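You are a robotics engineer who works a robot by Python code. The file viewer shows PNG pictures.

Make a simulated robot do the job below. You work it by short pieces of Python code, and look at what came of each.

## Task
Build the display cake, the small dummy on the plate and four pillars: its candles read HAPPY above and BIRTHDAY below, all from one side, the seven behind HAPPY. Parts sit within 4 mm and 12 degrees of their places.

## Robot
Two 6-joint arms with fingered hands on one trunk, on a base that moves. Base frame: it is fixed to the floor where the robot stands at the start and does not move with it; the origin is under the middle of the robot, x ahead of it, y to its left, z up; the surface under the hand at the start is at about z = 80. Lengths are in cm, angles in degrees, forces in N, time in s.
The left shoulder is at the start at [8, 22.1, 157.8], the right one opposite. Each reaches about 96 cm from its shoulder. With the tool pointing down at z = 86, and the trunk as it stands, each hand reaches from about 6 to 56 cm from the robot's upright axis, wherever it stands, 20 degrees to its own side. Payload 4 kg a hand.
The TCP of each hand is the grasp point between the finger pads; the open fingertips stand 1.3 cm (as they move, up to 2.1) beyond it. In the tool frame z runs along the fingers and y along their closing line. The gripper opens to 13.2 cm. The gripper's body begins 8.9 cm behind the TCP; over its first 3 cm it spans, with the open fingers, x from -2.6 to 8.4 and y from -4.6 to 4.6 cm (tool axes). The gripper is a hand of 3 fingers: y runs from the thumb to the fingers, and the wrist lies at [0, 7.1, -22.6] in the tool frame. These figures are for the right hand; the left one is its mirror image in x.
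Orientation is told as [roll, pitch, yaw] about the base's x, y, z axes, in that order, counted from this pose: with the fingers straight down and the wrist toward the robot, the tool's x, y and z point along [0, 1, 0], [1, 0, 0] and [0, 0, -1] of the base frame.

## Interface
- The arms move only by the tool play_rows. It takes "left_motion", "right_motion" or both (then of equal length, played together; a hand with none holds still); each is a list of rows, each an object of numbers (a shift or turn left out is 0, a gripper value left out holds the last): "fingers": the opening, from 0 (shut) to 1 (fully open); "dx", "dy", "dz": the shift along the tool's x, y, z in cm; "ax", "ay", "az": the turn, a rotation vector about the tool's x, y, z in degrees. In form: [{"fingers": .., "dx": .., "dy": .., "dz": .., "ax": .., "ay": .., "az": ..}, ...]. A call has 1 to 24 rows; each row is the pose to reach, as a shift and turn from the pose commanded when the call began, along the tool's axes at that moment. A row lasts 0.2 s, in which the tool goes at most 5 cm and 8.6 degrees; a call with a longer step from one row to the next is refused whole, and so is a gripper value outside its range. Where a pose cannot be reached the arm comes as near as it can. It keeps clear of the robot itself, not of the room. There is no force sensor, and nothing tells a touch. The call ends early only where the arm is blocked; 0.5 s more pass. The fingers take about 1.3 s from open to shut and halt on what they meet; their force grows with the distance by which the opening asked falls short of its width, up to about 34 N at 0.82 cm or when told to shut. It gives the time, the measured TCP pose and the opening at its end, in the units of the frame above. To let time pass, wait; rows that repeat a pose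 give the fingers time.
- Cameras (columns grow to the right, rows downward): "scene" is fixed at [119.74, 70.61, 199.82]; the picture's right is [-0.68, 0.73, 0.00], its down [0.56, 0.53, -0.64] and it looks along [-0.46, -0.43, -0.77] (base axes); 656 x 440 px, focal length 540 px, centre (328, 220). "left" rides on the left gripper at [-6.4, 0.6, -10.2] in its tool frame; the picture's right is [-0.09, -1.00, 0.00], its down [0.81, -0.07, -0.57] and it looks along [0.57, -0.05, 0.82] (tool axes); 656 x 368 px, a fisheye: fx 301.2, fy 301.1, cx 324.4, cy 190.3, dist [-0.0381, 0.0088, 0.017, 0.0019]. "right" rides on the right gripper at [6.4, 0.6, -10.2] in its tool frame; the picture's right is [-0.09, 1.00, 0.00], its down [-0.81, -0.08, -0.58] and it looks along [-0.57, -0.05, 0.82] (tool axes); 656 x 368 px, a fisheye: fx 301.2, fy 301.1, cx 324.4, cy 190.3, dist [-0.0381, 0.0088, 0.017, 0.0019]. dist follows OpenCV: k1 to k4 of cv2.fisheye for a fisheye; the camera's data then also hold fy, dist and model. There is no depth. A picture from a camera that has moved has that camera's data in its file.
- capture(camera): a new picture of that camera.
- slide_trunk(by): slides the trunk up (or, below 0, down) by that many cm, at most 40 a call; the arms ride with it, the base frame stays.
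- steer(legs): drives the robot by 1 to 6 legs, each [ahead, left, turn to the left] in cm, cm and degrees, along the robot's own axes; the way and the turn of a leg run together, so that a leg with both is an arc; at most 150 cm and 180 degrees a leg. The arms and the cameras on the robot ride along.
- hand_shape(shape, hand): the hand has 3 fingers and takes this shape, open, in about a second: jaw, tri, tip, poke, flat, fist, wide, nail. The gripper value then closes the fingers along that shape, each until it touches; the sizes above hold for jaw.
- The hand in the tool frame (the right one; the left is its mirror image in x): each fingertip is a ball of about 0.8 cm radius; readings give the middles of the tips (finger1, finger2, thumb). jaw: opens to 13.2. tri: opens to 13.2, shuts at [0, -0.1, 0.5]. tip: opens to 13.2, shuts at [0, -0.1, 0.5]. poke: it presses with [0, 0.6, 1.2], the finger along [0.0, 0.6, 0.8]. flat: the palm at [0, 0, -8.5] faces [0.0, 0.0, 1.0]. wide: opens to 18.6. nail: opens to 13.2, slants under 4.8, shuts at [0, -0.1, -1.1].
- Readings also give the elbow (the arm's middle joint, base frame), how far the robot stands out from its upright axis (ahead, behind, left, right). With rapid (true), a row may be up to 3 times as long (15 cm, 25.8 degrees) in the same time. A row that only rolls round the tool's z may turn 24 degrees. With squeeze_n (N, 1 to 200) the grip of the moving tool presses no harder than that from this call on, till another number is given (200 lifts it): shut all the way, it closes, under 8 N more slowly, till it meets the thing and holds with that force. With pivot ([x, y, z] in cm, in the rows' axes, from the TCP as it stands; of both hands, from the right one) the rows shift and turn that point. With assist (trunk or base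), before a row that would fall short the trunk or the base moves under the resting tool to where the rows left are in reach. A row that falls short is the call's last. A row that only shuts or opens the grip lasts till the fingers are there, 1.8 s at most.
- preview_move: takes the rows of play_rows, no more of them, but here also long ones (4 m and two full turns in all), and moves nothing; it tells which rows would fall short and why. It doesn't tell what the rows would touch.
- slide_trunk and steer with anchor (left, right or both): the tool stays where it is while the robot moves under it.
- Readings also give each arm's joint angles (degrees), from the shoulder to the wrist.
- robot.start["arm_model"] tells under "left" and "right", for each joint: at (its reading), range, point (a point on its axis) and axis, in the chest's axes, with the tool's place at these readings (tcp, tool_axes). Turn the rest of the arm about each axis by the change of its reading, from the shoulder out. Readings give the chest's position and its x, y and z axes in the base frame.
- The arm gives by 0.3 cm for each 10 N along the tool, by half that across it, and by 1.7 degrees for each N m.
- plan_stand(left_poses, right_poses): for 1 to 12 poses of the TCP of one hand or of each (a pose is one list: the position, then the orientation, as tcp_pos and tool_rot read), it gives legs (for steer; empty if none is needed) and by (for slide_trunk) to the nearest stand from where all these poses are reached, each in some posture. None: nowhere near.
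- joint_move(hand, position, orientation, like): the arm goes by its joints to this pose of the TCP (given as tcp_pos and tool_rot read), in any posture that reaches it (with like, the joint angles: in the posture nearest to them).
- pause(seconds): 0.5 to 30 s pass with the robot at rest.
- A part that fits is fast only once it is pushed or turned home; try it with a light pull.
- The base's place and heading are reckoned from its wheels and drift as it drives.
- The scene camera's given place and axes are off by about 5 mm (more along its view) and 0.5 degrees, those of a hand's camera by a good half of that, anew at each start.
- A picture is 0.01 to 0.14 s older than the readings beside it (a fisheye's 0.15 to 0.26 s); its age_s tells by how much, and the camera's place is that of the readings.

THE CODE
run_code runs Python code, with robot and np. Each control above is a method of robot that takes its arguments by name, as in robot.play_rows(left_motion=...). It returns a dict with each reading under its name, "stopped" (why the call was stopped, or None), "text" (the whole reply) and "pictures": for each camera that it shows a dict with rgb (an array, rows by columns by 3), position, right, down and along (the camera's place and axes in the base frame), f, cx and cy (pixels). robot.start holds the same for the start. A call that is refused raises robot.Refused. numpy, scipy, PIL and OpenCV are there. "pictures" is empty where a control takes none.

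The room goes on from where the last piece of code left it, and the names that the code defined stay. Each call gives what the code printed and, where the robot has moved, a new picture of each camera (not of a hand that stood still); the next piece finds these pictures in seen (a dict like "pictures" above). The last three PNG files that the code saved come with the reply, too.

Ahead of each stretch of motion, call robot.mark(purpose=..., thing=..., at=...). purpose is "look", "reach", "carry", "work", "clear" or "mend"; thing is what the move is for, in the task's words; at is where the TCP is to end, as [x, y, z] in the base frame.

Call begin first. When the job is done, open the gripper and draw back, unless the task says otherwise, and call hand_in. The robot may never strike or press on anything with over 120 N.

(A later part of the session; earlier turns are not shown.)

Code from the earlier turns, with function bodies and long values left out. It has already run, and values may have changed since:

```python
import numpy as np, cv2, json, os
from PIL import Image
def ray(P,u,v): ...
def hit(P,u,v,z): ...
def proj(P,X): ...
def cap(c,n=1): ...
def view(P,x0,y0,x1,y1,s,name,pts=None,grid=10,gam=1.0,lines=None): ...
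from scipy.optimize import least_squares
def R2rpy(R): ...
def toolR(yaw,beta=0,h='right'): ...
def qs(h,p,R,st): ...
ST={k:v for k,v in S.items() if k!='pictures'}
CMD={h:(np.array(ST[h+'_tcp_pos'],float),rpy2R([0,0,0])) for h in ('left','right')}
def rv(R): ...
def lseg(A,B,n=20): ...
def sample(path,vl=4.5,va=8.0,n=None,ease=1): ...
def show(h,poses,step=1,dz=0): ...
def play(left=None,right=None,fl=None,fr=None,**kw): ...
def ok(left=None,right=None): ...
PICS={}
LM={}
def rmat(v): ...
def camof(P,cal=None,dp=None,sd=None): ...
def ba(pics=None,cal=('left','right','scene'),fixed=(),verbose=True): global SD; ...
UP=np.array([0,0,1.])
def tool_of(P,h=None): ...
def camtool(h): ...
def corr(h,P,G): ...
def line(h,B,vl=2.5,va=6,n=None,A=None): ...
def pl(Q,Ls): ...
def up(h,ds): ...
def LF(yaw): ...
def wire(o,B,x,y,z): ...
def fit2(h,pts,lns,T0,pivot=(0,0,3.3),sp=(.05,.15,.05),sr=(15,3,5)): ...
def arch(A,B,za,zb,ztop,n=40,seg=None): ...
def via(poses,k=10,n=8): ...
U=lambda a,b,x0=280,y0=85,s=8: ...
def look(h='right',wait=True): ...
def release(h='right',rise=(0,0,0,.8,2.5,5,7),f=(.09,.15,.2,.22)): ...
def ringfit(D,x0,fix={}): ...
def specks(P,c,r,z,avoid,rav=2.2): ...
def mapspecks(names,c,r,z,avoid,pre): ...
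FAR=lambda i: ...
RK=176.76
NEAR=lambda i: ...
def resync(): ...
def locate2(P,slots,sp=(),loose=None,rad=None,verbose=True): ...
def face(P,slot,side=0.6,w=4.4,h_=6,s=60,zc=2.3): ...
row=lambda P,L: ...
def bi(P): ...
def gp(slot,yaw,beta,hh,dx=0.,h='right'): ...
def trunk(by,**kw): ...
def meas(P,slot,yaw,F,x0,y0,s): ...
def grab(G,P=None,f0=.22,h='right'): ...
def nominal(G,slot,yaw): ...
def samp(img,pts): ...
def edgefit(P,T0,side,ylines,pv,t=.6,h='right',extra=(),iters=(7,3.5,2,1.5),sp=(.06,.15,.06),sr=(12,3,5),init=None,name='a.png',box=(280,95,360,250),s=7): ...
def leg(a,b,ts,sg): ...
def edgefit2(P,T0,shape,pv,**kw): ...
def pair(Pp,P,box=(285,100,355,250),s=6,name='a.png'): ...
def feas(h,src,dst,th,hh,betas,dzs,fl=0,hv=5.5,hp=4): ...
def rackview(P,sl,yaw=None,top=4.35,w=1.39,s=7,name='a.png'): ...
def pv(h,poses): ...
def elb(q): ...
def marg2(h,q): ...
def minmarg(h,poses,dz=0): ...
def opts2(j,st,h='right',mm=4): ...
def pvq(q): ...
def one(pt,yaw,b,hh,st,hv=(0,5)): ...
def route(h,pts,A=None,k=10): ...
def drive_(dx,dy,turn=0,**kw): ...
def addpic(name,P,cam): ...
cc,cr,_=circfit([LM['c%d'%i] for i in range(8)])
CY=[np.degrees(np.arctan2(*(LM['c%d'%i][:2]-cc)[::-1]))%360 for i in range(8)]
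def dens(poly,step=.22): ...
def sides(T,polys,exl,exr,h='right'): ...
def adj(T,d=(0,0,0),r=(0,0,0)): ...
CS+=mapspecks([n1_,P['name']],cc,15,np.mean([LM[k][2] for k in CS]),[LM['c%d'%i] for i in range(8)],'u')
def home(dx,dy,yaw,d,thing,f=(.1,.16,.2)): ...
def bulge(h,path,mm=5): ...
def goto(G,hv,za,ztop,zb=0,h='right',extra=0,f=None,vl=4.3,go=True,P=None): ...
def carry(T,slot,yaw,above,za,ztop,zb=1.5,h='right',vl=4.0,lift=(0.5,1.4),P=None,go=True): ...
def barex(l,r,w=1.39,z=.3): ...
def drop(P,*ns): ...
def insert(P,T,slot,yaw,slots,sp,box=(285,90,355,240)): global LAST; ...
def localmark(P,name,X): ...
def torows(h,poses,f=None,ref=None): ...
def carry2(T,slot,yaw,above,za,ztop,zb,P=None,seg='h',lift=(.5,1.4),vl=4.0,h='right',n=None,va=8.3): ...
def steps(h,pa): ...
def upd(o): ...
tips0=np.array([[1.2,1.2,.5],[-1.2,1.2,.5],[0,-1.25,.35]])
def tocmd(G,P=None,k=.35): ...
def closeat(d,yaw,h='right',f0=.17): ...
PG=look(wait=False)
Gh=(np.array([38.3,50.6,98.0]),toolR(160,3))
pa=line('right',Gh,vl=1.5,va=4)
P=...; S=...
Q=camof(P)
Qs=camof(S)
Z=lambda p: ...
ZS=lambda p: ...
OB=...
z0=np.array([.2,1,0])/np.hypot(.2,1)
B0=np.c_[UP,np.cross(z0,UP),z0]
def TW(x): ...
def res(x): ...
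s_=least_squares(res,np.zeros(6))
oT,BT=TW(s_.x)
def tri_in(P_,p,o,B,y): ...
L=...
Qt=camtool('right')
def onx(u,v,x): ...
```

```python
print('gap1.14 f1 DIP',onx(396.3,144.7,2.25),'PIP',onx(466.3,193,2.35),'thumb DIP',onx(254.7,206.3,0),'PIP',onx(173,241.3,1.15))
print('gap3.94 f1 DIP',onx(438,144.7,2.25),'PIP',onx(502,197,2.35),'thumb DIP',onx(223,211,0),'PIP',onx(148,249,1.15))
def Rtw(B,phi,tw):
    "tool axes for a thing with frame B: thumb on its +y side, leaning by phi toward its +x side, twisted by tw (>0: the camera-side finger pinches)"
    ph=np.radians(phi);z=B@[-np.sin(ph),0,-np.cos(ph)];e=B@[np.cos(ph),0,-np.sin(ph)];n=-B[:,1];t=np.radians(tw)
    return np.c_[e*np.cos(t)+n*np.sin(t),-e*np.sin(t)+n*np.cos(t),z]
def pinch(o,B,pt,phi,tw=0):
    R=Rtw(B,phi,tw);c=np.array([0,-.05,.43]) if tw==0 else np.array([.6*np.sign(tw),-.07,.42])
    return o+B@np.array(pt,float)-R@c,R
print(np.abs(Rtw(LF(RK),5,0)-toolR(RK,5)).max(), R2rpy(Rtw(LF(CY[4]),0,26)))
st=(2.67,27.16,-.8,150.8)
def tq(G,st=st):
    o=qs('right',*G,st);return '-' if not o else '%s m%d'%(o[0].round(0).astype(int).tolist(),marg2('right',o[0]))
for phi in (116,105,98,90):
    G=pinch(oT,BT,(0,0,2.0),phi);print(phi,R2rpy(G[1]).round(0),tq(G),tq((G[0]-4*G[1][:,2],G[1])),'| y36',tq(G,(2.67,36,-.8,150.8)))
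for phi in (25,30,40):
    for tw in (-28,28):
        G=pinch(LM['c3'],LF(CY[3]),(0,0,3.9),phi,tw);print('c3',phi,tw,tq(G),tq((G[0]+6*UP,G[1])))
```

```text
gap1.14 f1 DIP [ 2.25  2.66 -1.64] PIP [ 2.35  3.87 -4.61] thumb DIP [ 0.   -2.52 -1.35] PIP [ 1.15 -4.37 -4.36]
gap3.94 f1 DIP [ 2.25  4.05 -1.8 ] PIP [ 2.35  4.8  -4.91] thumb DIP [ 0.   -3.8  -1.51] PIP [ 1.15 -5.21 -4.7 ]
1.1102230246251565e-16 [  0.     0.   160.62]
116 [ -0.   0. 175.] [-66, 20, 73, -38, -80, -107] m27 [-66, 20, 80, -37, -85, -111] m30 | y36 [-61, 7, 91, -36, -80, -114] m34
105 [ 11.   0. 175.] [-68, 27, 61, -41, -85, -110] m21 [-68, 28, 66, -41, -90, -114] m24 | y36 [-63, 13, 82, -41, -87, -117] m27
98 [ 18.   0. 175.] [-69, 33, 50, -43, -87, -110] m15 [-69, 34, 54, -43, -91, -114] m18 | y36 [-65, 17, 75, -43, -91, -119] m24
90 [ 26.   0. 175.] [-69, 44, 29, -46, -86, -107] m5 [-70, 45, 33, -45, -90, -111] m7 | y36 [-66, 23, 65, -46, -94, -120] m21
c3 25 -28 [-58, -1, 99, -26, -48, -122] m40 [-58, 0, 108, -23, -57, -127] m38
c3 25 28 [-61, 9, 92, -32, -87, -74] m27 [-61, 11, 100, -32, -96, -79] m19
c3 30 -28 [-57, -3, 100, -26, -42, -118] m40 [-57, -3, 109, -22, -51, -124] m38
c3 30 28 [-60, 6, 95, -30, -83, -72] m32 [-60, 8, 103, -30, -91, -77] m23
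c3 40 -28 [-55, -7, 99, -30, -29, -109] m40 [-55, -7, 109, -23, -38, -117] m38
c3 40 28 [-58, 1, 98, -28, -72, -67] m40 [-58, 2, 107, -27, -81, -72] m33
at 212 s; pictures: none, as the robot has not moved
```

```python
print([np.linalg.norm(hit(camof(P),*U(*p,260,60,9),91.31)-LM['c2']).round(2) for p in [(50,790),(200,690),(358,820),(310,925),(160,948),(60,880)]])
def rest(sock,psi,along=0.35):
    "T on edge, top bar on the socket, base bar on the cake"
    r=LF(psi)[:,0];best=None
    for al in np.radians(np.arange(15,40,.1)):
        ez=-r*np.cos(al)+UP*np.sin(al);ex=r*np.sin(al)+UP*np.cos(al)
        d=((ex*-1.03+ez*4.03)[2]-.32)-(ex*-1.39+ez*.15)[2]-(sock[2]-89.65)
        if best is None or abs(d)<best[0]: best=(abs(d),al,ex,ez)
    _,al,ex,ez=best;B=np.c_[ex,np.cross(ez,ex),ez]
    return sock-r*along+UP*.32-(ex*-1.03+ez*4.03),B,np.degrees(al)
for psi in (200,208,215):
    oR,BR,al=rest(LM['c1'],psi);print(psi,oR,al,'tab tip',oR+BR@[-.36,0,-1.4],BR[:,1],LF(psi)[:,1])
    G=pinch(oR,BR,(0,0,2.1),93);print('  set',R2rpy(G[1]).round(0),tq(G),tq((G[0]+4*UP,G[1])))
    for phi in (45,52):
        G=pinch(oR,BR,(0,0,3.9),phi,28);print('  regrasp',phi,R2rpy(G[1]).round(0),tq(G),tq((G[0]+4*UP,G[1])))
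for phi in (45,52,60):
    G=pinch(LM['c3'],LF(CY[3]),(0,0,3.9),phi,28);print('c3',phi,tq(G),tq((G[0]+6*UP,G[1])))
G1=pinch(oT,BT,(0,0,2.1),93);print(G1[0],tq(G1),tq((G1[0]-3.5*G1[1][:,2],G1[1])),tq((G1[0]+4*UP,G1[1])))
```

```text
[np.float64(1.09), np.float64(1.12), np.float64(1.14), np.float64(1.11), np.float64(1.06), np.float64(1.12)]
200 [45.92 51.62 90.84] 25.399999999999963 tab tip [46.3  50.58 89.92] [ 0.94  0.34 -0.  ] [ 0.94  0.34 -0.  ]
  set [ -28.    0. -160.] [-49, 15, 75, 1, -43, -142] m28 [-49, 15, 82, 1, -49, -141] m30
  regrasp 45 [ 17.   9. 173.] - [-68, 53, 18, -53, -79, -97] m0
  regrasp 52 [ 11.   6. 173.] [-67, 48, 24, -49, -74, -95] m2 [-67, 42, 41, -47, -82, -104] m11
208 [46.39 51.83 90.84] 25.399999999999963 tab tip [46.91 50.85 89.92] [0.88 0.47 0.  ] [ 0.88  0.47 -0.  ]
  set [ -28.    0. -152.] [-47, 17, 72, 12, -43, -156] m15 [-47, 17, 79, 11, -50, -154] m17
  regrasp 45 [  17.    9. -179.] - [-69, 44, 36, -52, -79, -109] m9
  regrasp 52 [  11.    6. -179.] [-67, 41, 36, -48, -72, -105] m9 [-67, 38, 49, -47, -78, -112] m15
215 [46.78 52.07 90.84] 25.399999999999963 tab tip [47.42 51.16 89.92] [0.82 0.57 0.  ] [ 0.82  0.57 -0.  ]
  set [ -28.    0. -145.] [-46, 20, 69, 21, -44, -168] m3 [-46, 19, 76, 19, -51, -165] m6
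  regrasp 45 [  17.    9. -172.] [-69, 43, 30, -54, -69, -107] m6 [-69, 39, 45, -52, -76, -116] m13
  regrasp 52 [  11.    6. -172.] [-67, 37, 44, -47, -69, -112] m12 [-67, 35, 54, -45, -75, -119] m17
c3 45 [-57, -2, 99, -27, -67, -65] m40 [-57, 0, 108, -25, -76, -69] m38
c3 52 [-56, -5, 100, -26, -58, -61] m40 [-56, -4, 109, -24, -67, -66] m37
c3 60 [-55, -8, 99, -26, -47, -56] m40 [-55, -8, 109, -22, -56, -61] m38
[38.97 50.61 92.21] [-69, 39, 38, -45, -87, -109] m10 [-69, 40, 42, -44, -90, -112] m11 [-69, 36, 50, -45, -93, -115] m16
at 212 s; pictures: none, as the robot has not moved
```

```python
G1=pinch(oT,BT,(0,-.08,2.1),93)
pre=tocmd((G1[0]-3.5*G1[1][:,2],G1[1]),P,k=.7)
pa=line('right',pre,vl=1.5,va=6.5)
robot.mark(purpose='mend',thing='dropped T candle',at=[float(x) for x in G1[0]])
P67=P
if ok(right=pa):
    play(right=pa,fr=[.3,.27,.24,.22,.2,.2])
    P=look();locate2(P,['c3'],CS,.2);LAST=P
    def Twire(o,B): return wire(o,B,(-1.39,1.39),(-.645,.645),(.15,.45))+wire(o,B,(-.32,.32),(-.6,.6),(.45,3.72))+wire(o,B,(-1.35,1.35),(-.6,.6),(3.72,4.35))+wire(o,B,(-.36,.36),(-.18,.18),(-1.4,.15))
    Image.fromarray(np.hstack([view(P,270,50,370,200,7,None,gam=.7,lines=pl(camof(P),Twire(oT,BT))),view(P,270,50,370,200,7,None,gam=.7)])).save('a.png')
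```

```text
right 6 rows (12.5, 5) every row is in reach
right t 213.8 at [38.94 51.99 95.75] [23.0, 0.2, 175.0] err [0.05 0.1  0.22] [-0.14  0.01 -0.32] gap 2.72 q [ -70.   40.   44.  -45.  -91. -112.] chest [2.9, 27.55, 150.78]
  res R68 c3 [-1.5 -0.7]
  res R68 c3 [-1.5 -0.7]
R68 specks 32 marks 33 rms 0.29 DP [ 0.04  0.03 -0.07 -0.06  0.01  0.08] sd [0.02 0.03 0.04]
at 214 s; pictures: scene, right, a.png
```

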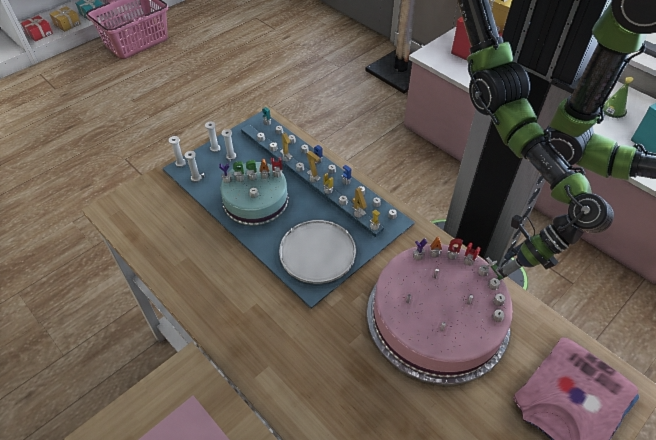

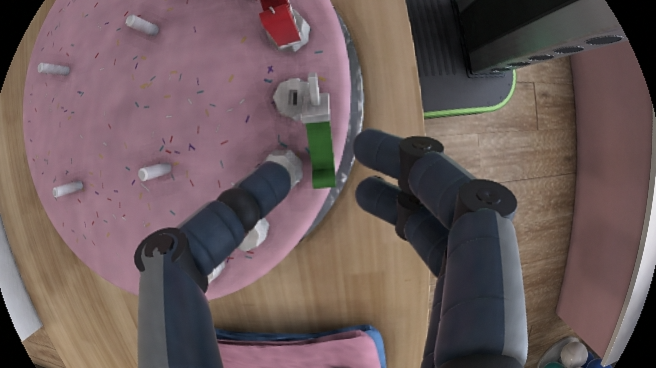

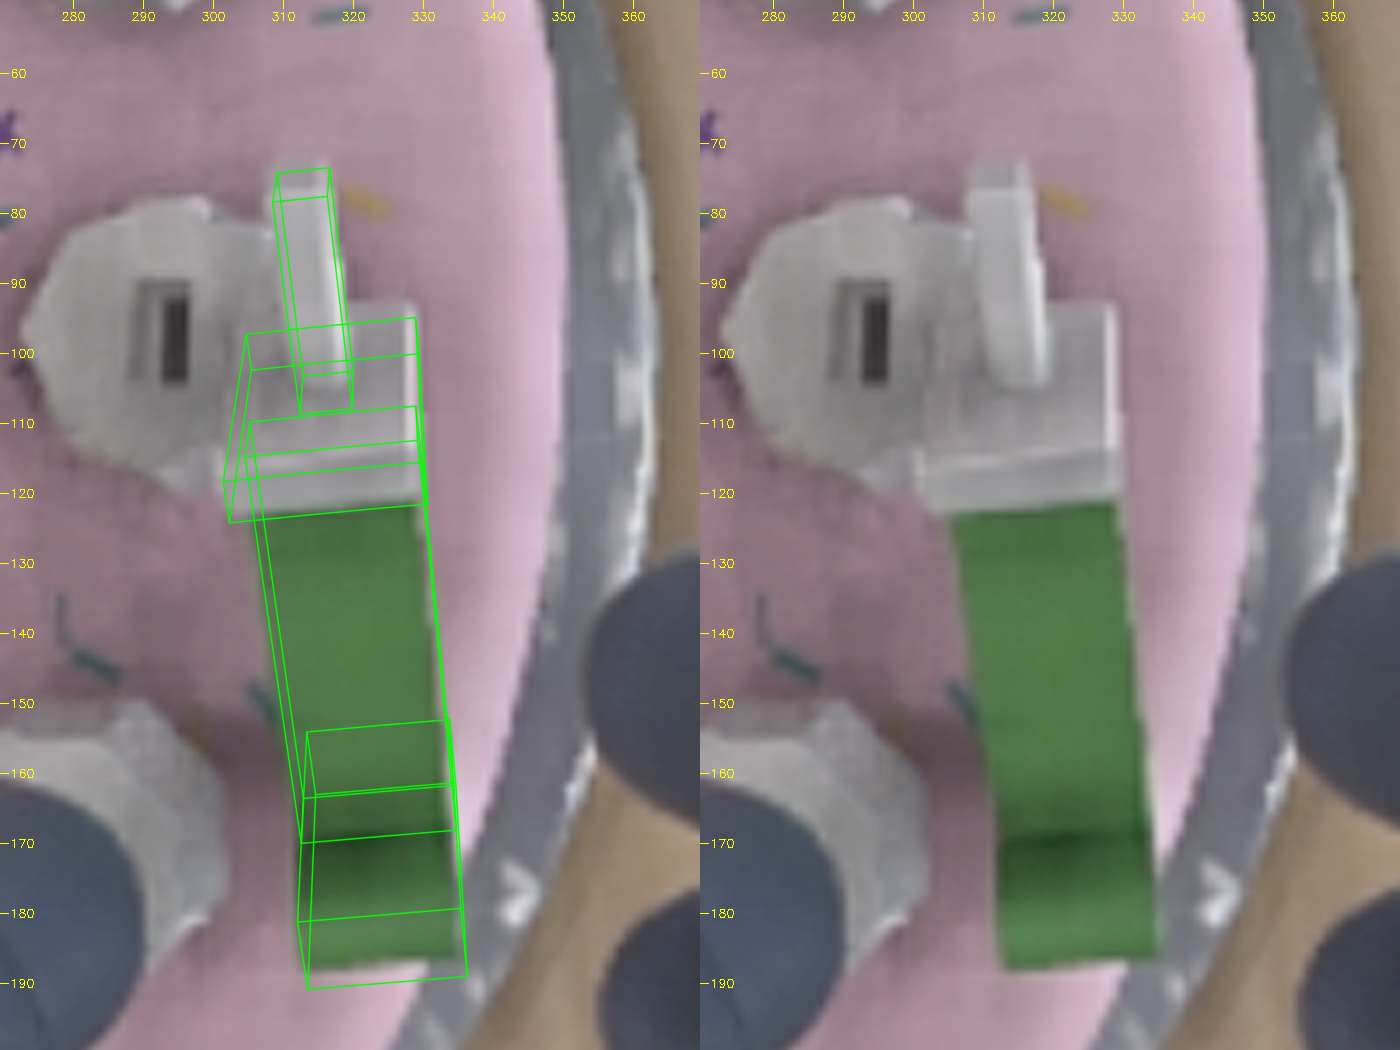

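```python
drop(P,'c3');ba([P['name']],cal=(),fixed=set(LM),verbose=False)
Q2=camof(P);Z2=lambda p:U(*p,270,50,7)
OB2=OB+[(Q2,(-1.39,-.645,.15),Z2((414,302)),.7),(Q2,(1.39,-.645,.15),Z2((420,445)),.5),(Q2,(1.39,.645,.15),Z2((214,458)),.5),(Q2,(1.39,-.645,.45),Z2((423,498)),.5),(Q2,(1.39,.645,.45),Z2((223,518)),.5),
(Q2,(.32,.6,3.72),Z2((296,842)),.5),(Q2,(.32,-.6,3.72),Z2((452,828)),.5),(Q2,(1.2,.6,4.3),Z2((302,972)),.7),(Q2,(1.2,-.6,4.3),Z2((460,960)),.7)]
def res(x):
    o,B=TW(x);return np.r_[np.ravel([(proj(q,o+B@(np.array(m)+[0,0,x[6]*(m[2]==.15)+x[7]*(m[2]>3)]))-u)/s for q,m,u,s in OB2]),x[6:]/.1]
s_=least_squares(res,np.zeros(8));o0,B0_=oT,BT;oT,BT=TW(s_.x);print(s_.x,res(s_.x).round(1));print(B0_.T@(oT+BT@[0,0,2.1]-o0),rv(B0_.T@BT))
print((oT+BT@[-1.39,.645,.15+s_.x[6]])[2],(oT+BT@[-1.03,0,4.03+s_.x[7]])[2]-.32)
G1=pinch(oT,BT,(0,-.08,2.08),93)
for y1 in (1.85,1.3):
    t=G1[0]+G1[1]@[0,-y1-.1,.38];d=t-LM['c2'];print('thumb to rim of c2',np.hypot(np.linalg.norm(d[:2])-1.13,d[2])-.8)
print(corr('right',P,G1)[0]-tocmd(G1,P,k=.5)[0])
```

```text
[  0.23  -0.46   1.7  -26.33   3.85   5.93  -0.07   0.06] [ 0.3 -1.1  0.4 -1.6 -1.9  0.2  0.4  0.4 -1.1  0.6 -1.1  1.4  1.7 -0.5 -0.4 -0.1 -0.6  0.5  0.2  0.8 -1.5  0.2 -0.4  0.6 -0.6  0.9 -0.2 -0.4 -0.3  0.3  1.1
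  1.8  0.3  0.1  0.7 -0.6  0.3 -0.4 -0.   0.1  0.1 -0.5  0.1 -0.5 -0.7  0.6]
[ 0.03 -0.    2.06] [-0.37 -0.7   0.34]
91.52113324562484 89.72726637674904
thumb to rim of c2 0.17752530417086554
thumb to rim of c2 0.41193547015299914
[-0.02 -0.06 -0.11]
at 214 s; pictures: none, as the robot has not moved
```

```python
G1=pinch(oT,BT,(-.08,-.06,2.08),93)
C=tocmd(G1,P,k=.7);A=CMD['right']
pa=[(A[0]+(C[0]-A[0])*t,lseg(A,C,10)[int(min(1,t*2)*10)][1]) for t in (.12,.35,.62,.85,.97,1)]
play(right=pa,fr=[.19,.18,.17,.165,.16,.16])
P=look();locate2(P,[],CS,.15);LAST=P
p,R=tool_of(P)
print([(BT.T@(p+R@t-oT)).round(2) for t in P['tips']],[(BT.T@(p+R@t-oT)).round(2) for t in tips0])
Image.fromarray(np.hstack([view(P,270,80,370,230,7,None,gam=.7,lines=pl(camof(P),Twire(oT,BT))),view(P,270,80,370,230,7,None,gam=.7)])).save('a.png')
```

```text
right t 215.7 at [38.74 50.53 92.38] [23.4, -0.1, 174.8] err [-0.04  0.06  0.16] [-0.06  0.03 -0.31] gap 2.3 q [ -69.   39.   40.  -45.  -88. -110.] chest [2.9, 27.53, 150.78]
R69 specks 34 marks 34 rms 0.14 DP [ 0.05  0.1  -0.04 -0.13  0.06  0.02] sd [0.02 0.02 0.03]
[array([-0.15, -2.02,  0.81]), array([-0.04, -1.9 ,  3.16]), array([0.03, 1.72, 2.07])] [array([-0.15, -1.37,  0.81]), array([-0.02, -1.38,  3.2 ]), array([0.07, 1.08, 2.01])]
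at 216 s; pictures: scene, right, a.png
```

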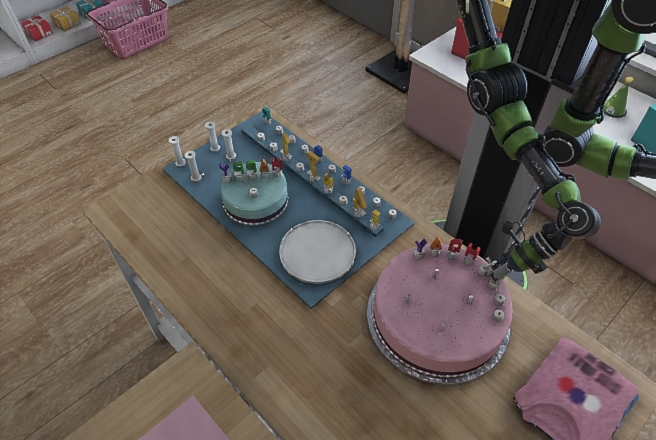

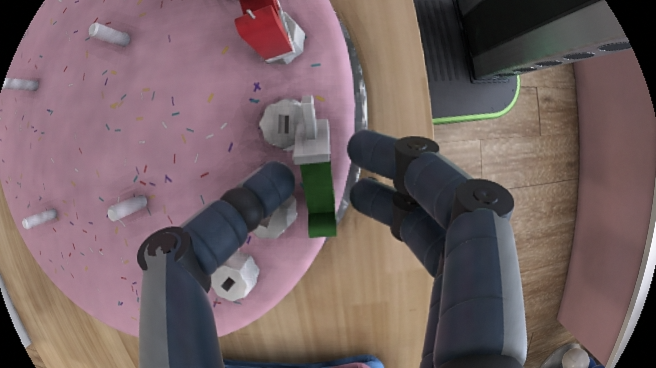

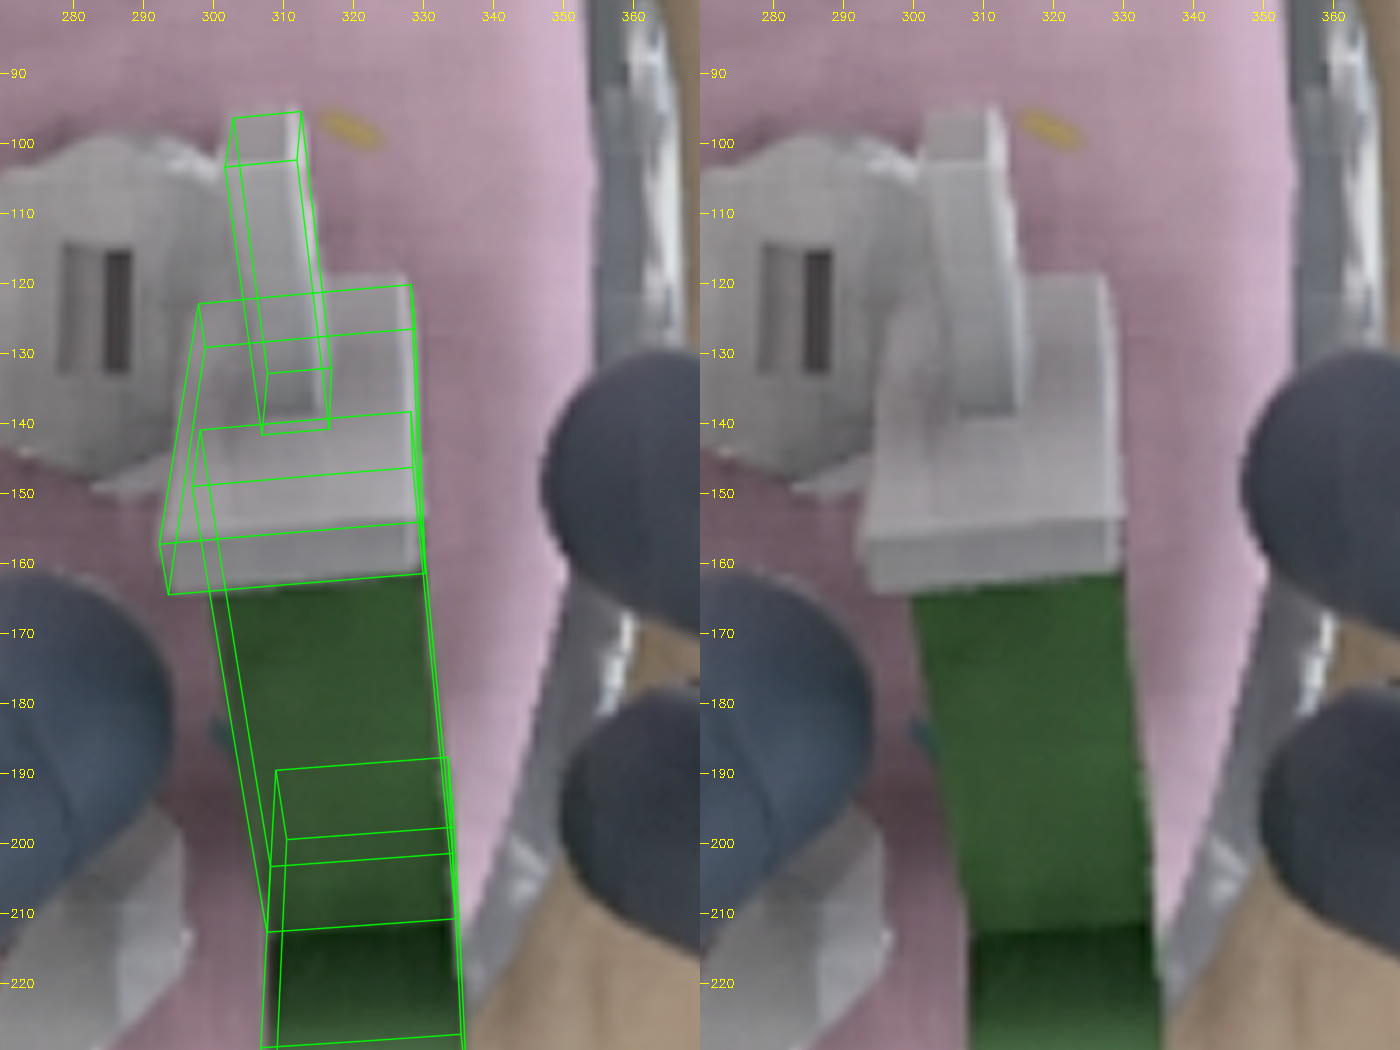

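```python
p,R=CMD['right'];C=(p+BT@[-.03,.11,.08],R)
play(right=[C]*4,fr=[.16,.14,.12,0]);print(ST['right_fingertips'])
PG=look();locate2(PG,[],CS,.15)
p,R=tool_of(PG);TS0=(R.T@(oT-p),R.T@BT)
Image.fromarray(np.hstack([view(PG,270,85,370,245,7,None,gam=.7,lines=pl(camof(PG),Twire(oT,BT))),view(PG,270,85,370,245,7,None,gam=.7)])).save('a.png')
print([(TS0[1].T@(t-TS0[0])).round(2) for t in PG['tips']])
```

```text
right t 218.1 at [38.91 50.59 92.28] [23.4, -0.1, 174.8] err [0.02 0.07 0.12] [-0.06  0.03 -0.31] gap 1.06 q [ -69.   39.   39.  -45.  -87. -109.] chest [2.9, 27.54, 150.78]
[[1.25, 1.28, 0.49], [-1.19, 1.27, 0.48], [-0.04, -1.25, 0.31]]
R70 specks 34 marks 34 rms 0.15 DP [ 0.03  0.14 -0.03 -0.14  0.   -0.03] sd [0.02 0.02 0.03]
[array([-0.19, -1.28,  0.85]), array([-0.05, -1.28,  3.28]), array([-0.01,  1.16,  2.03])]
at 219 s; pictures: scene, right, a.png
```

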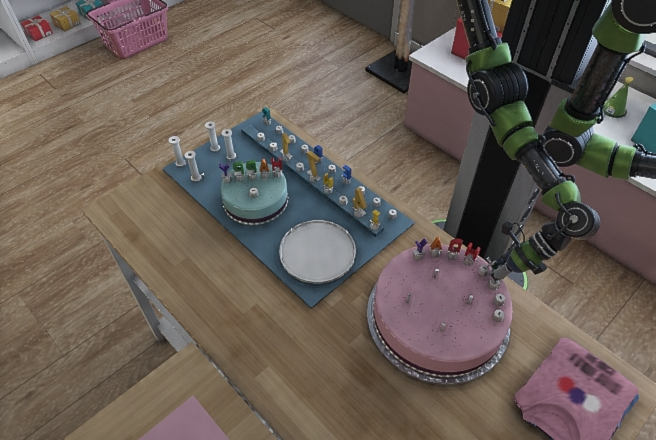

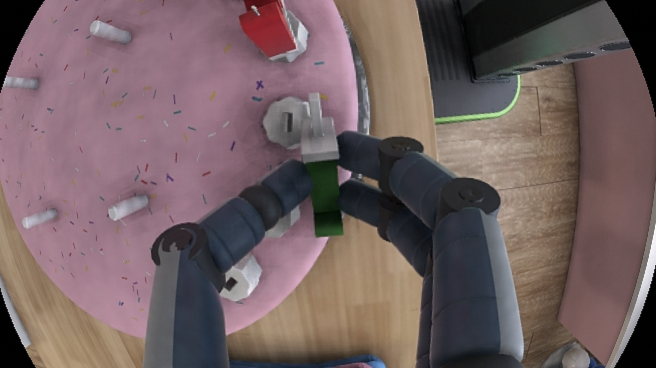

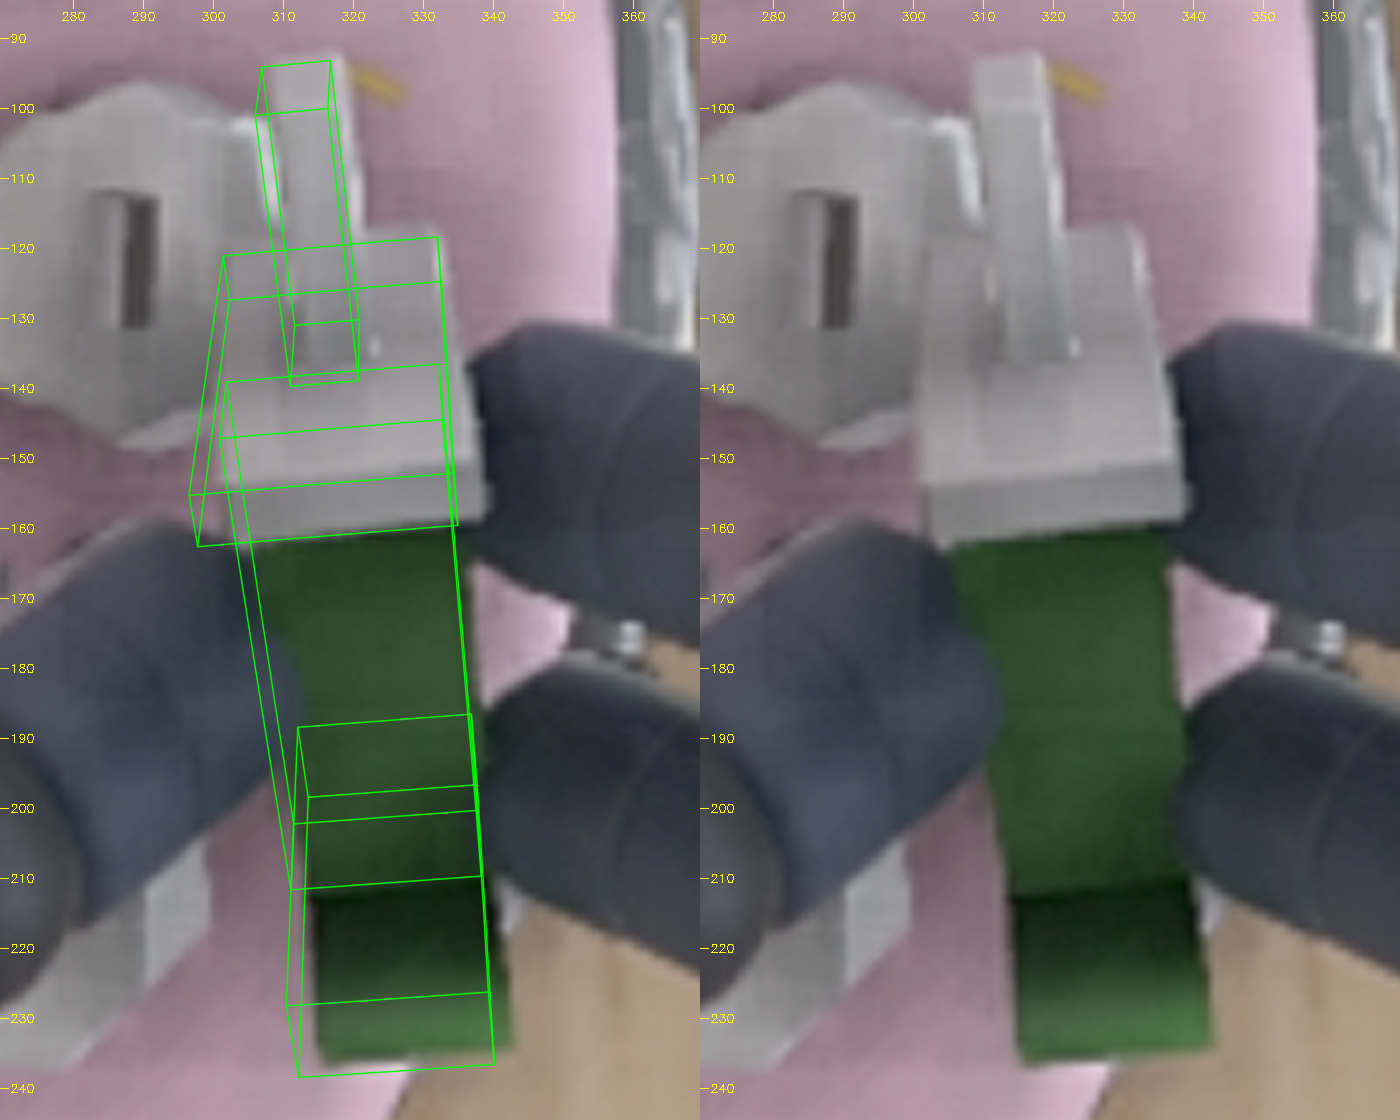

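```python
TM=[(-1.39,-.645,.08),(1.39,-.645,.08),(1.39,.645,.08),(1.39,-.645,.45),(1.39,.645,.45),(.32,.6,3.78),(.32,-.6,3.78),(1.2,.6,4.36),(1.2,-.6,4.36)]
Z3=lambda p:U(*p,270,85,7)
TS=fit2('right',[(m,Z3(p),.6,.6) for m,p in zip(TM,[(437,228),(483,462),(221,485),(488,517),(232,548),(308,898),(490,878),(320,1067),(516,1048)])],[],TS0,pivot=(0,0,2.1),sp=(.08,.15,.1),sr=(4,3,8))
print([(TS[1].T@(t-TS[0])).round(2) for t in tips0])
oR,BR,al=rest(LM['c1'],211)
def hold_pose(T,o,B): R=B@T[1].T;return o-R@T[0],R
G2=hold_pose(TS,oR,BR);print(tq(G2))
A=CMD['right'];Hh=tocmd((G2[0]+UP*1.5,G2[1]),PG)
path=up('right',(.4,1.2))+sample(arch((A[0]+UP*1.2,A[1]),Hh,2.2,1.2,96.0),2.5,7.5)
show('right',path)
for p,R in path: 
    X=np.array([p+R@(TS[0]+TS[1]@m) for m in [(-1.39,0,.1),(-1.35,0,4.05),(-.36,0,-1.4)]]);print(X[:,2],end=' ')
print(ok(right=path))
```

```text
fit [-0.01 -0.07  0.03 -0.29  0.17 -3.22] res [-0.  -0.   0.3 -0.7 -0.1  0.   0.2  0.6 -0.3  0.1 -0.4  0.4  0.6  0.4  0.1 -0.3 -0.3 -0.5]
[array([-0.11, -1.13,  0.86]), array([ 0.01, -1.15,  3.26]), array([-0.04,  1.31,  2.08])]
[-46, 20, 68, 18, -46, -164] m7
0 [38.89 50.52 92.56] [ 23.  -0. 175.] (array([ -69.,   39.,   39.,  -45.,  -87., -110.]), np.float64(28.0))
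1 [38.89 50.52 93.36] [ 23.  -0. 175.] (array([ -69.,   38.,   42.,  -45.,  -88., -111.]), np.float64(26.6))
2 [38.92 50.53 94.52] [ 23.  -0. 175.] (array([ -69.,   37.,   46.,  -44.,  -90., -113.]), np.float64(24.7))
3 [39.51 50.79 95.83] [ 19.  -2. 178.] (array([ -67.,   33.,   56.,  -42.,  -89., -119.]), np.float64(25.6))
4 [40.27 51.11 95.99] [  13.   -3. -178.] (array([ -65.,   30.,   64.,  -38.,  -85., -122.]), np.float64(29.6))
5 [41.02 51.44 96.  ] [   7.   -5. -173.] (array([ -63.,   27.,   69.,  -33.,  -81., -126.]), np.float64(34.1))
6 [41.78 51.76 96.  ] [   2.   -5. -169.] (array([ -61.,   24.,   73.,  -27.,  -76., -130.]), np.float64(39.0))
7 [42.53 52.08 96.  ] [  -4.   -6. -165.] (array([ -58.,   23.,   76.,  -21.,  -71., -134.]), np.float64(37.8))
8 [43.28 52.41 96.  ] [ -10.   -6. -160.] (array([ -55.,   21.,   78.,  -13.,  -66., -139.]), np.float64(32.8))
9 [44.04 52.73 96.  ] [ -16.   -5. -156.] (array([ -52.,   20.,   78.,   -5.,  -61., -145.]), np.float64(26.8))
10 [44.79 53.05 95.81] [ -22.   -4. -152.] (array([ -49.,   20.,   77.,    5.,  -56., -152.]), np.float64(19.6))
11 [45.53 53.37 94.76] [ -27.   -3. -148.] (array([ -46.,   20.,   73.,   16.,  -51., -162.]), np.float64(10.5))
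12 [45.66 53.43 93.61] [ -28.   -3. -147.] (array([ -46.,   21.,   70.,   18.,  -48., -164.]), np.float64(8.0))
[91.83 90.12 93.41] [92.63 90.92 94.21] [93.78 92.09 95.37] [94.91 93.49 96.42] [94.83 93.78 96.23] [94.61 93.95 95.89] [94.39 94.13 95.54] [94.19 94.33 95.18] [94.01 94.55 94.84] [93.84 94.77 94.5 ] [93.51 94.83 94.  ] [92.34 94.02 92.66] [91.17 92.91 91.45] right 13 rows (8.0, 12) every row is in reach
True
at 219 s; pictures: scene
```

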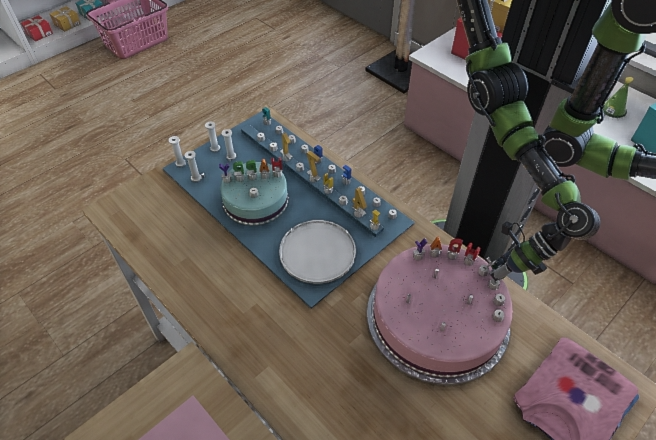

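```python
robot.mark(purpose='mend',thing='dropped T candle, rested for a new grip',at=[float(x) for x in G2[0]])
play(right=path)
P=look();locate2(P,[],CS,.2);LAST=P
p,R=tool_of(P);oN,BN=p+R@TS[0],R@TS[1]
print(LF(211).T@(oN-oR),rv(BR.T@BN))
Image.fromarray(np.hstack([view(P,270,85,370,245,7,None,gam=.7,lines=pl(camof(P),Twire(oN,BN))),view(P,270,85,370,245,7,None,gam=.7)])).save('a.png')
```

```text
right t 221.7 at [45.66 53.56 93.77] [-28.3, -2.4, -147.2] err [-0.    0.13  0.16] [-0.07 -0.19 -0.23] gap 0.97 q [ -46.   20.   72.   17.  -49. -163.] chest [3.02, 27.51, 150.72]
R71 specks 9 marks 9 rms 0.14 DP [ 0.06  0.11 -0.1   0.05  0.08 -0.06] sd [0.03 0.03 0.02]
[-0.03  0.06  1.54] [-0.06  0.01 -0.38]
at 222 s; pictures: scene, right, a.png
```

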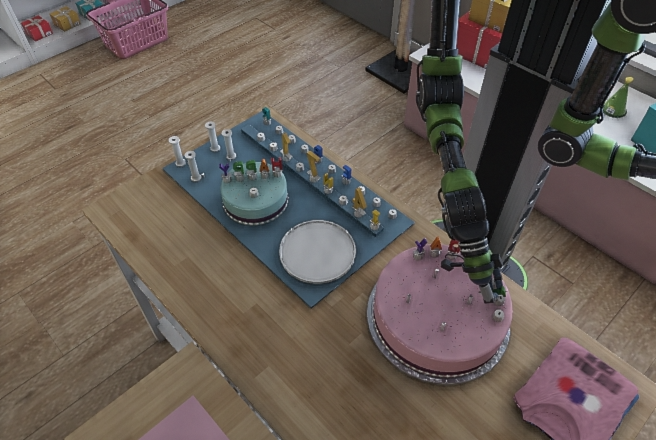

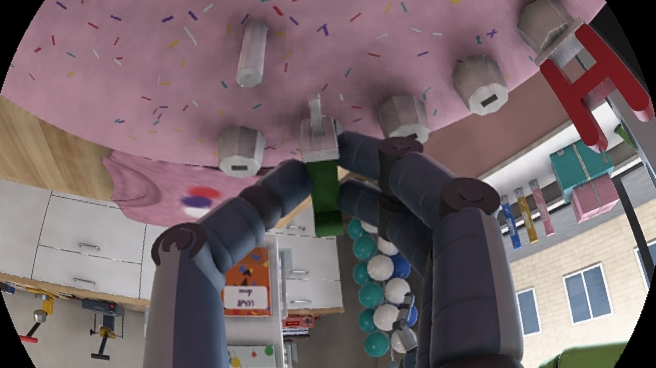

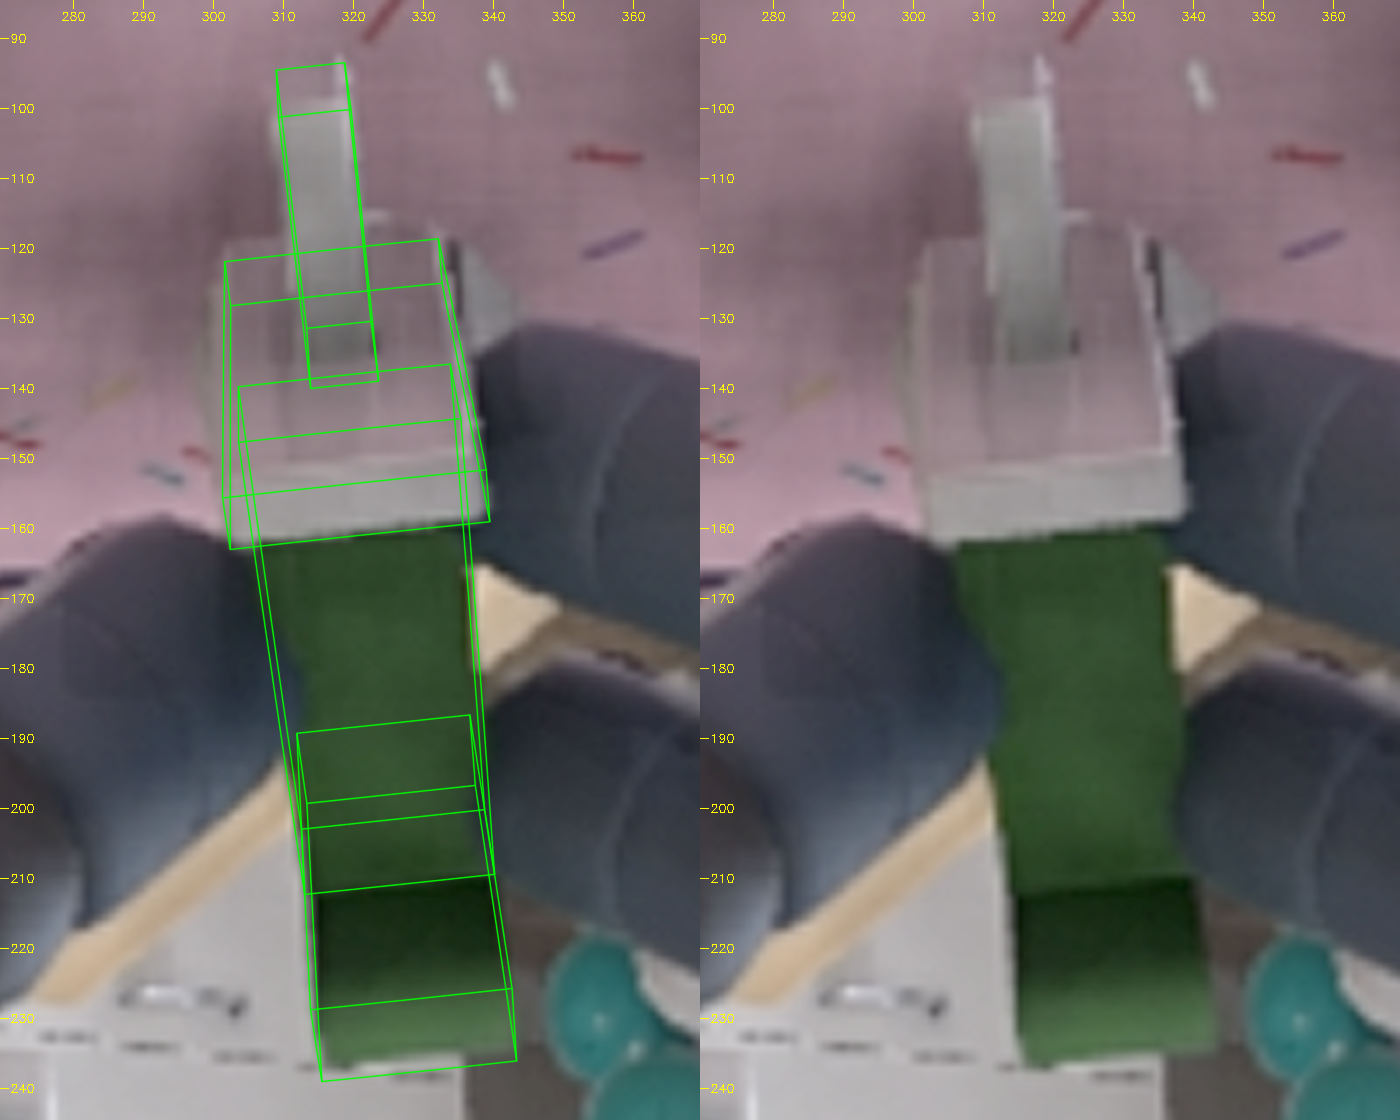

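```python
p,R=CMD['right'];c=p+LF(211)@[.02,-.04,0]
pa=[(c-UP*d,R) for d in (.25,.7,1.1,1.35,1.47,1.5,1.5,1.5,1.5,1.5,1.5)]
play(right=pa,fr=[0,0,0,0,0,0,0,.1,.13,.17,.21])
P=look();locate2(P,[],CS,.15);LAST=P
Image.fromarray(np.hstack([view(P,270,85,370,245,7,None,gam=.7,lines=pl(camof(P),Twire(oR,BR))),view(P,270,85,370,245,7,None,gam=.7)])).save('a.png')
```

```text
right t 225.3 at [45.61 53.6  92.31] [-28.3, -2.4, -147.3] err [-0.03  0.21  0.2 ] [-0.07 -0.19 -0.33] gap 2.8 q [ -46.   20.   69.   18.  -46. -164.] chest [3.01, 27.51, 150.72]
R72 specks 12 marks 12 rms 0.23 DP [ 0.06  0.08 -0.05  0.03  0.   -0.09] sd [0.02 0.02 0.01]
at 226 s; pictures: scene, right, a.png
```

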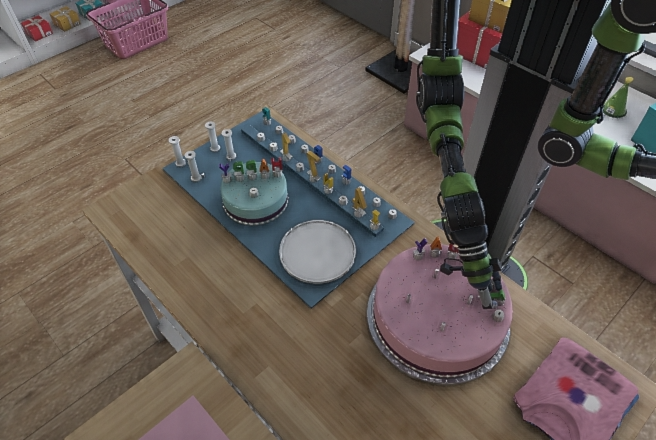

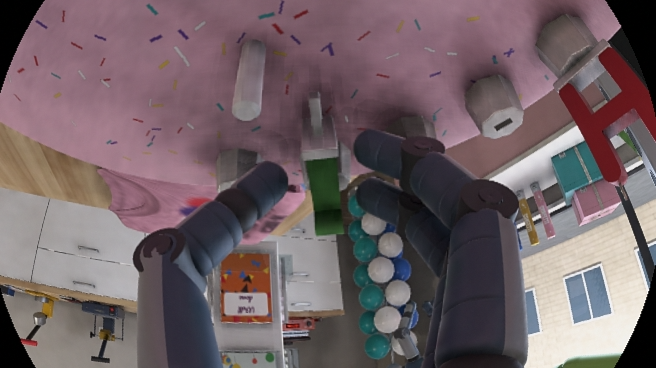

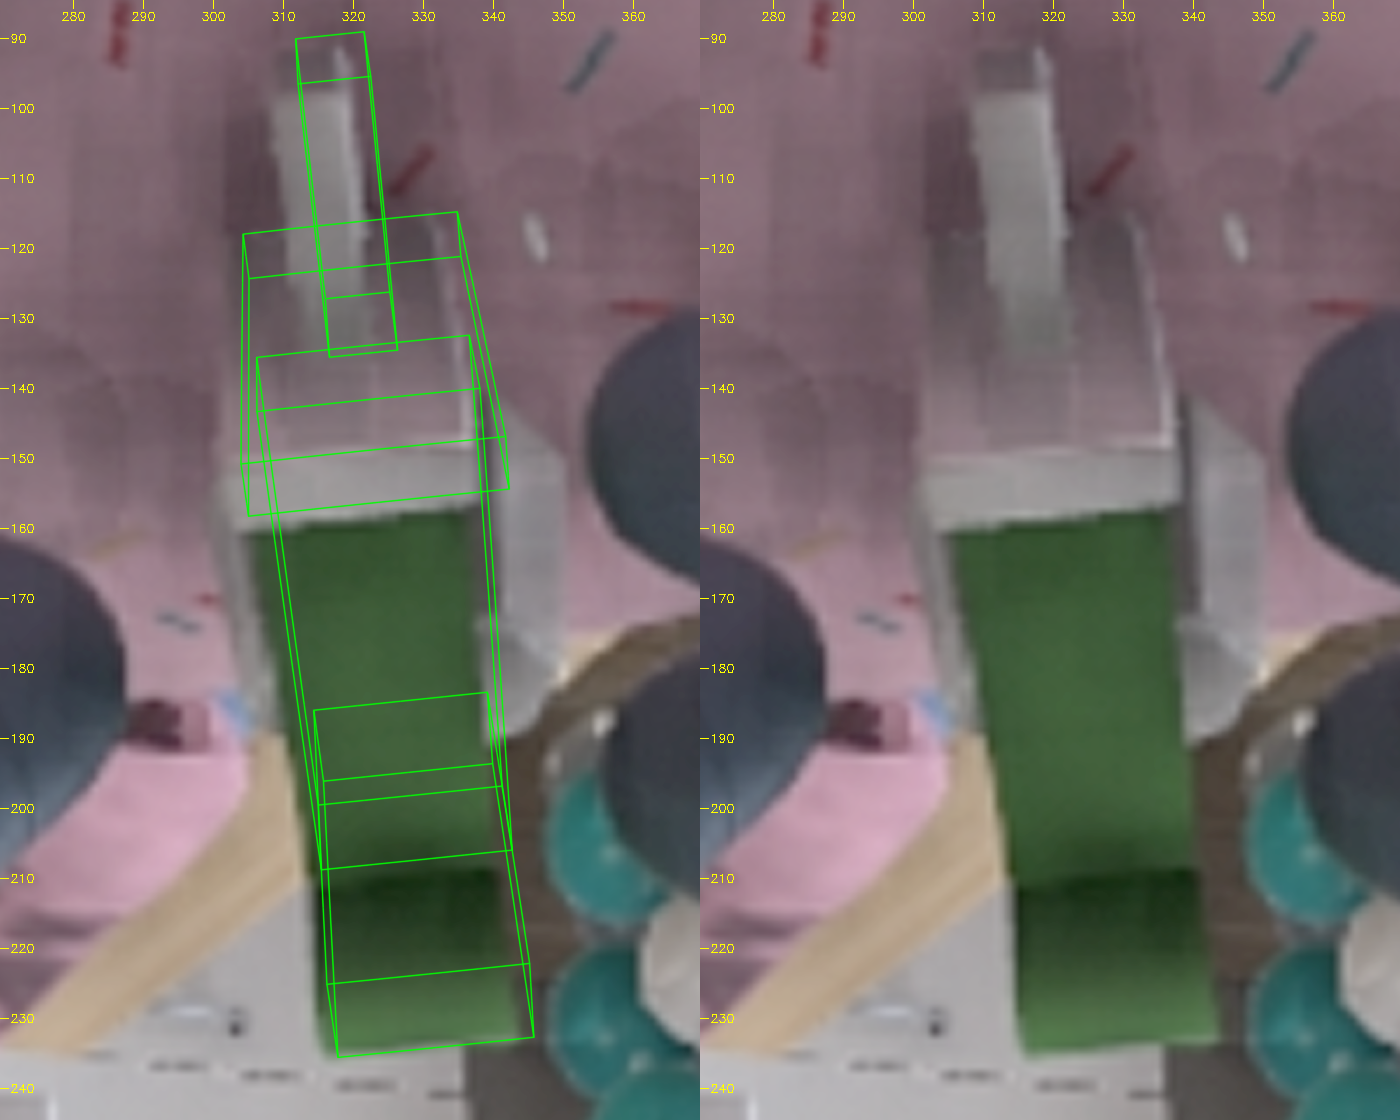

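```python
def fitW(OBS_,o0,B0,pv=(0,0,2.1),sp=.3,sr=5):
    pv=np.array(pv,float)
    def T(x): B=B0@rmat(np.radians(x[3:]));return o0+B0@(pv+x[:3])-B@pv,B
    def r(x): o,B=T(x);return np.ravel([(proj(q,o+B@np.array(m))-u)/s for q,m,u,s in OBS_])
    s_=least_squares(lambda x:np.r_[r(x),x[:3]/sp,x[3:]/sr],np.zeros(6));print('fitW',s_.x,'sd',np.sqrt(np.diag(np.linalg.inv(s_.jac.T@s_.jac))),'res',r(s_.x).round(1));return T(s_.x)
OBa=[(camof(P),m,Z3(p),.6) for m,p in zip(TM,[(437,212),(479,445),(217,463),(483,502),(229,535),(312,886),(497,866),(322,1058),(519,1040)])]
oR2,BR2=fitW(OBa,oR,BR,sp=.15,sr=2)
def fingers(G,gap):
    "balls along the three fingers"
    y1=gap/2+.75;k=(y1-1.15)/1.65;out=[]
    for x,ch in ((1.2,1),(-1.2,1),(0,0)):
        J=[(y1,.5,.8),(2.66+1.39*k,-1.64-.16*k,1.0),(3.87+.93*k,-4.6-.3*k,1.2),(3.2,-9,1.4)] if ch else [(-y1-.1,.37,.8),(-2.52-1.28*k,-1.35-.16*k,1.0),(-4.37-.84*k,-4.36-.34*k,1.3),(-3.3,-9,1.4)]
        J=np.array(J)
        for a,b in zip(J[:-1],J[1:]):
            for t in np.linspace(0,1,7): y,z,r=a+(b-a)*t;out.append(np.r_[G[0]+G[1]@[x,y,z],r])
    return np.array(out)
def dbox(X,o,B,xs,ys,zs):
    q=(X[:,:3]-o)@B;lo=np.array([xs[0],ys[0],zs[0]]);hi=np.array([xs[1],ys[1],zs[1]]);return (np.linalg.norm(np.maximum(0,np.maximum(lo-q,q-hi)),axis=1)-X[:,3]).min()
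def dT(X,o,B): return min(dbox(X,o,B,(-1.39,1.39),(-.645,.645),(.08,.45)),dbox(X,o,B,(-.32,.32),(-.6,.6),(.45,3.8)),dbox(X,o,B,(-1.3,1.3),(-.6,.6),(3.78,4.38)),dbox(X,o,B,(-.05,.05),(-.05,.05),(4.3,5.05)))
def dcyl(X,c,r): d=X[:,:3]-c;return (np.hypot(np.maximum(0,np.linalg.norm(d[:,:2],axis=1)-r),np.maximum(0,d[:,2]))-X[:,3]).min()
def dsock(X): return min(dcyl(X,LM['c%d'%i],1.15) for i in range(8))
for phi in (48,52,56):
    G3=pinch(oR2,BR2,(0,0,3.95),phi,28)
    print(phi,tq(G3),[(g,dT(fingers(G3,g),oR2,BR2).round(2),dsock(fingers(G3,g)).round(2)) for g in (2.8,2.2,1.8,.6)])
    G4=pinch(LM['c3'],LF(CY[3]),(0,0,3.95),phi,28)
    print('   at c3',[(g,[dbox(fingers(G4,g),LM[c],LF(CY[int(c[1])]),(-1.42,1.42),(-.62,.62),(0,4.9)).round(2) for c in ('c4','c5')]) for g in (2.2,.6)])
G3=pinch(oR2,BR2,(0,0,3.95),52,28);pre=tocmd((G3[0]-2.6*G3[1][:,2],G3[1]),P,k=.7)
A=CMD['right'];path=sample(via([A,(A[0]-2.6*A[1][:,2],A[1]),pre],k=8),1.3,7.5)
print([dT(fingers(g,2.8),oR2,BR2).round(2) for g in path],ok(right=path))
```

```text
fitW [0.06 0.1  0.05 0.41 0.08 0.23] sd [0.05 0.01 0.04 0.23 0.37 0.47] res [ 0.5  0.3  0.5 -1.4 -0.5  1.3  0.8  0.6 -0.8 -0.5 -0.8  1.   0.5  1.   0.3 -0.9 -0.3 -1.4]
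48 [-68, 43, 32, -52, -71, -106] m6 [(2.8, np.float64(0.81), np.float64(0.68)), (2.2, np.float64(0.54), np.float64(0.5)), (1.8, np.float64(0.37), np.float64(0.39)), (0.6, np.float64(-0.16), np.float64(0.14))]
   at c3 [(2.2, [np.float64(1.22), np.float64(1.45)]), (0.6, [np.float64(0.84), np.float64(1.4)])]
52 [-67, 39, 40, -48, -71, -109] m10 [(2.8, np.float64(0.81), np.float64(0.71)), (2.2, np.float64(0.54), np.float64(0.56)), (1.8, np.float64(0.37), np.float64(0.48)), (0.6, np.float64(-0.16), np.float64(0.27))]
   at c3 [(2.2, [np.float64(1.21), np.float64(1.12)]), (0.6, [np.float64(0.82), np.float64(1.08)])]
56 [-65, 36, 46, -44, -70, -111] m14 [(2.8, np.float64(0.81), np.float64(0.74)), (2.2, np.float64(0.54), np.float64(0.58)), (1.8, np.float64(0.37), np.float64(0.5)), (0.6, np.float64(-0.16), np.float64(0.39))]
   at c3 [(2.2, [np.float64(1.2), np.float64(0.73)]), (0.6, [np.float64(0.8), np.float64(0.7)])]
right 9 rows (7.3, 0) every row is in reach
[np.float64(0.73), np.float64(0.92), np.float64(0.91), np.float64(0.71), np.float64(0.82), np.float64(1.06), np.float64(1.03), np.float64(1.07), np.float64(1.14)] True
at 226 s; pictures: scene
```

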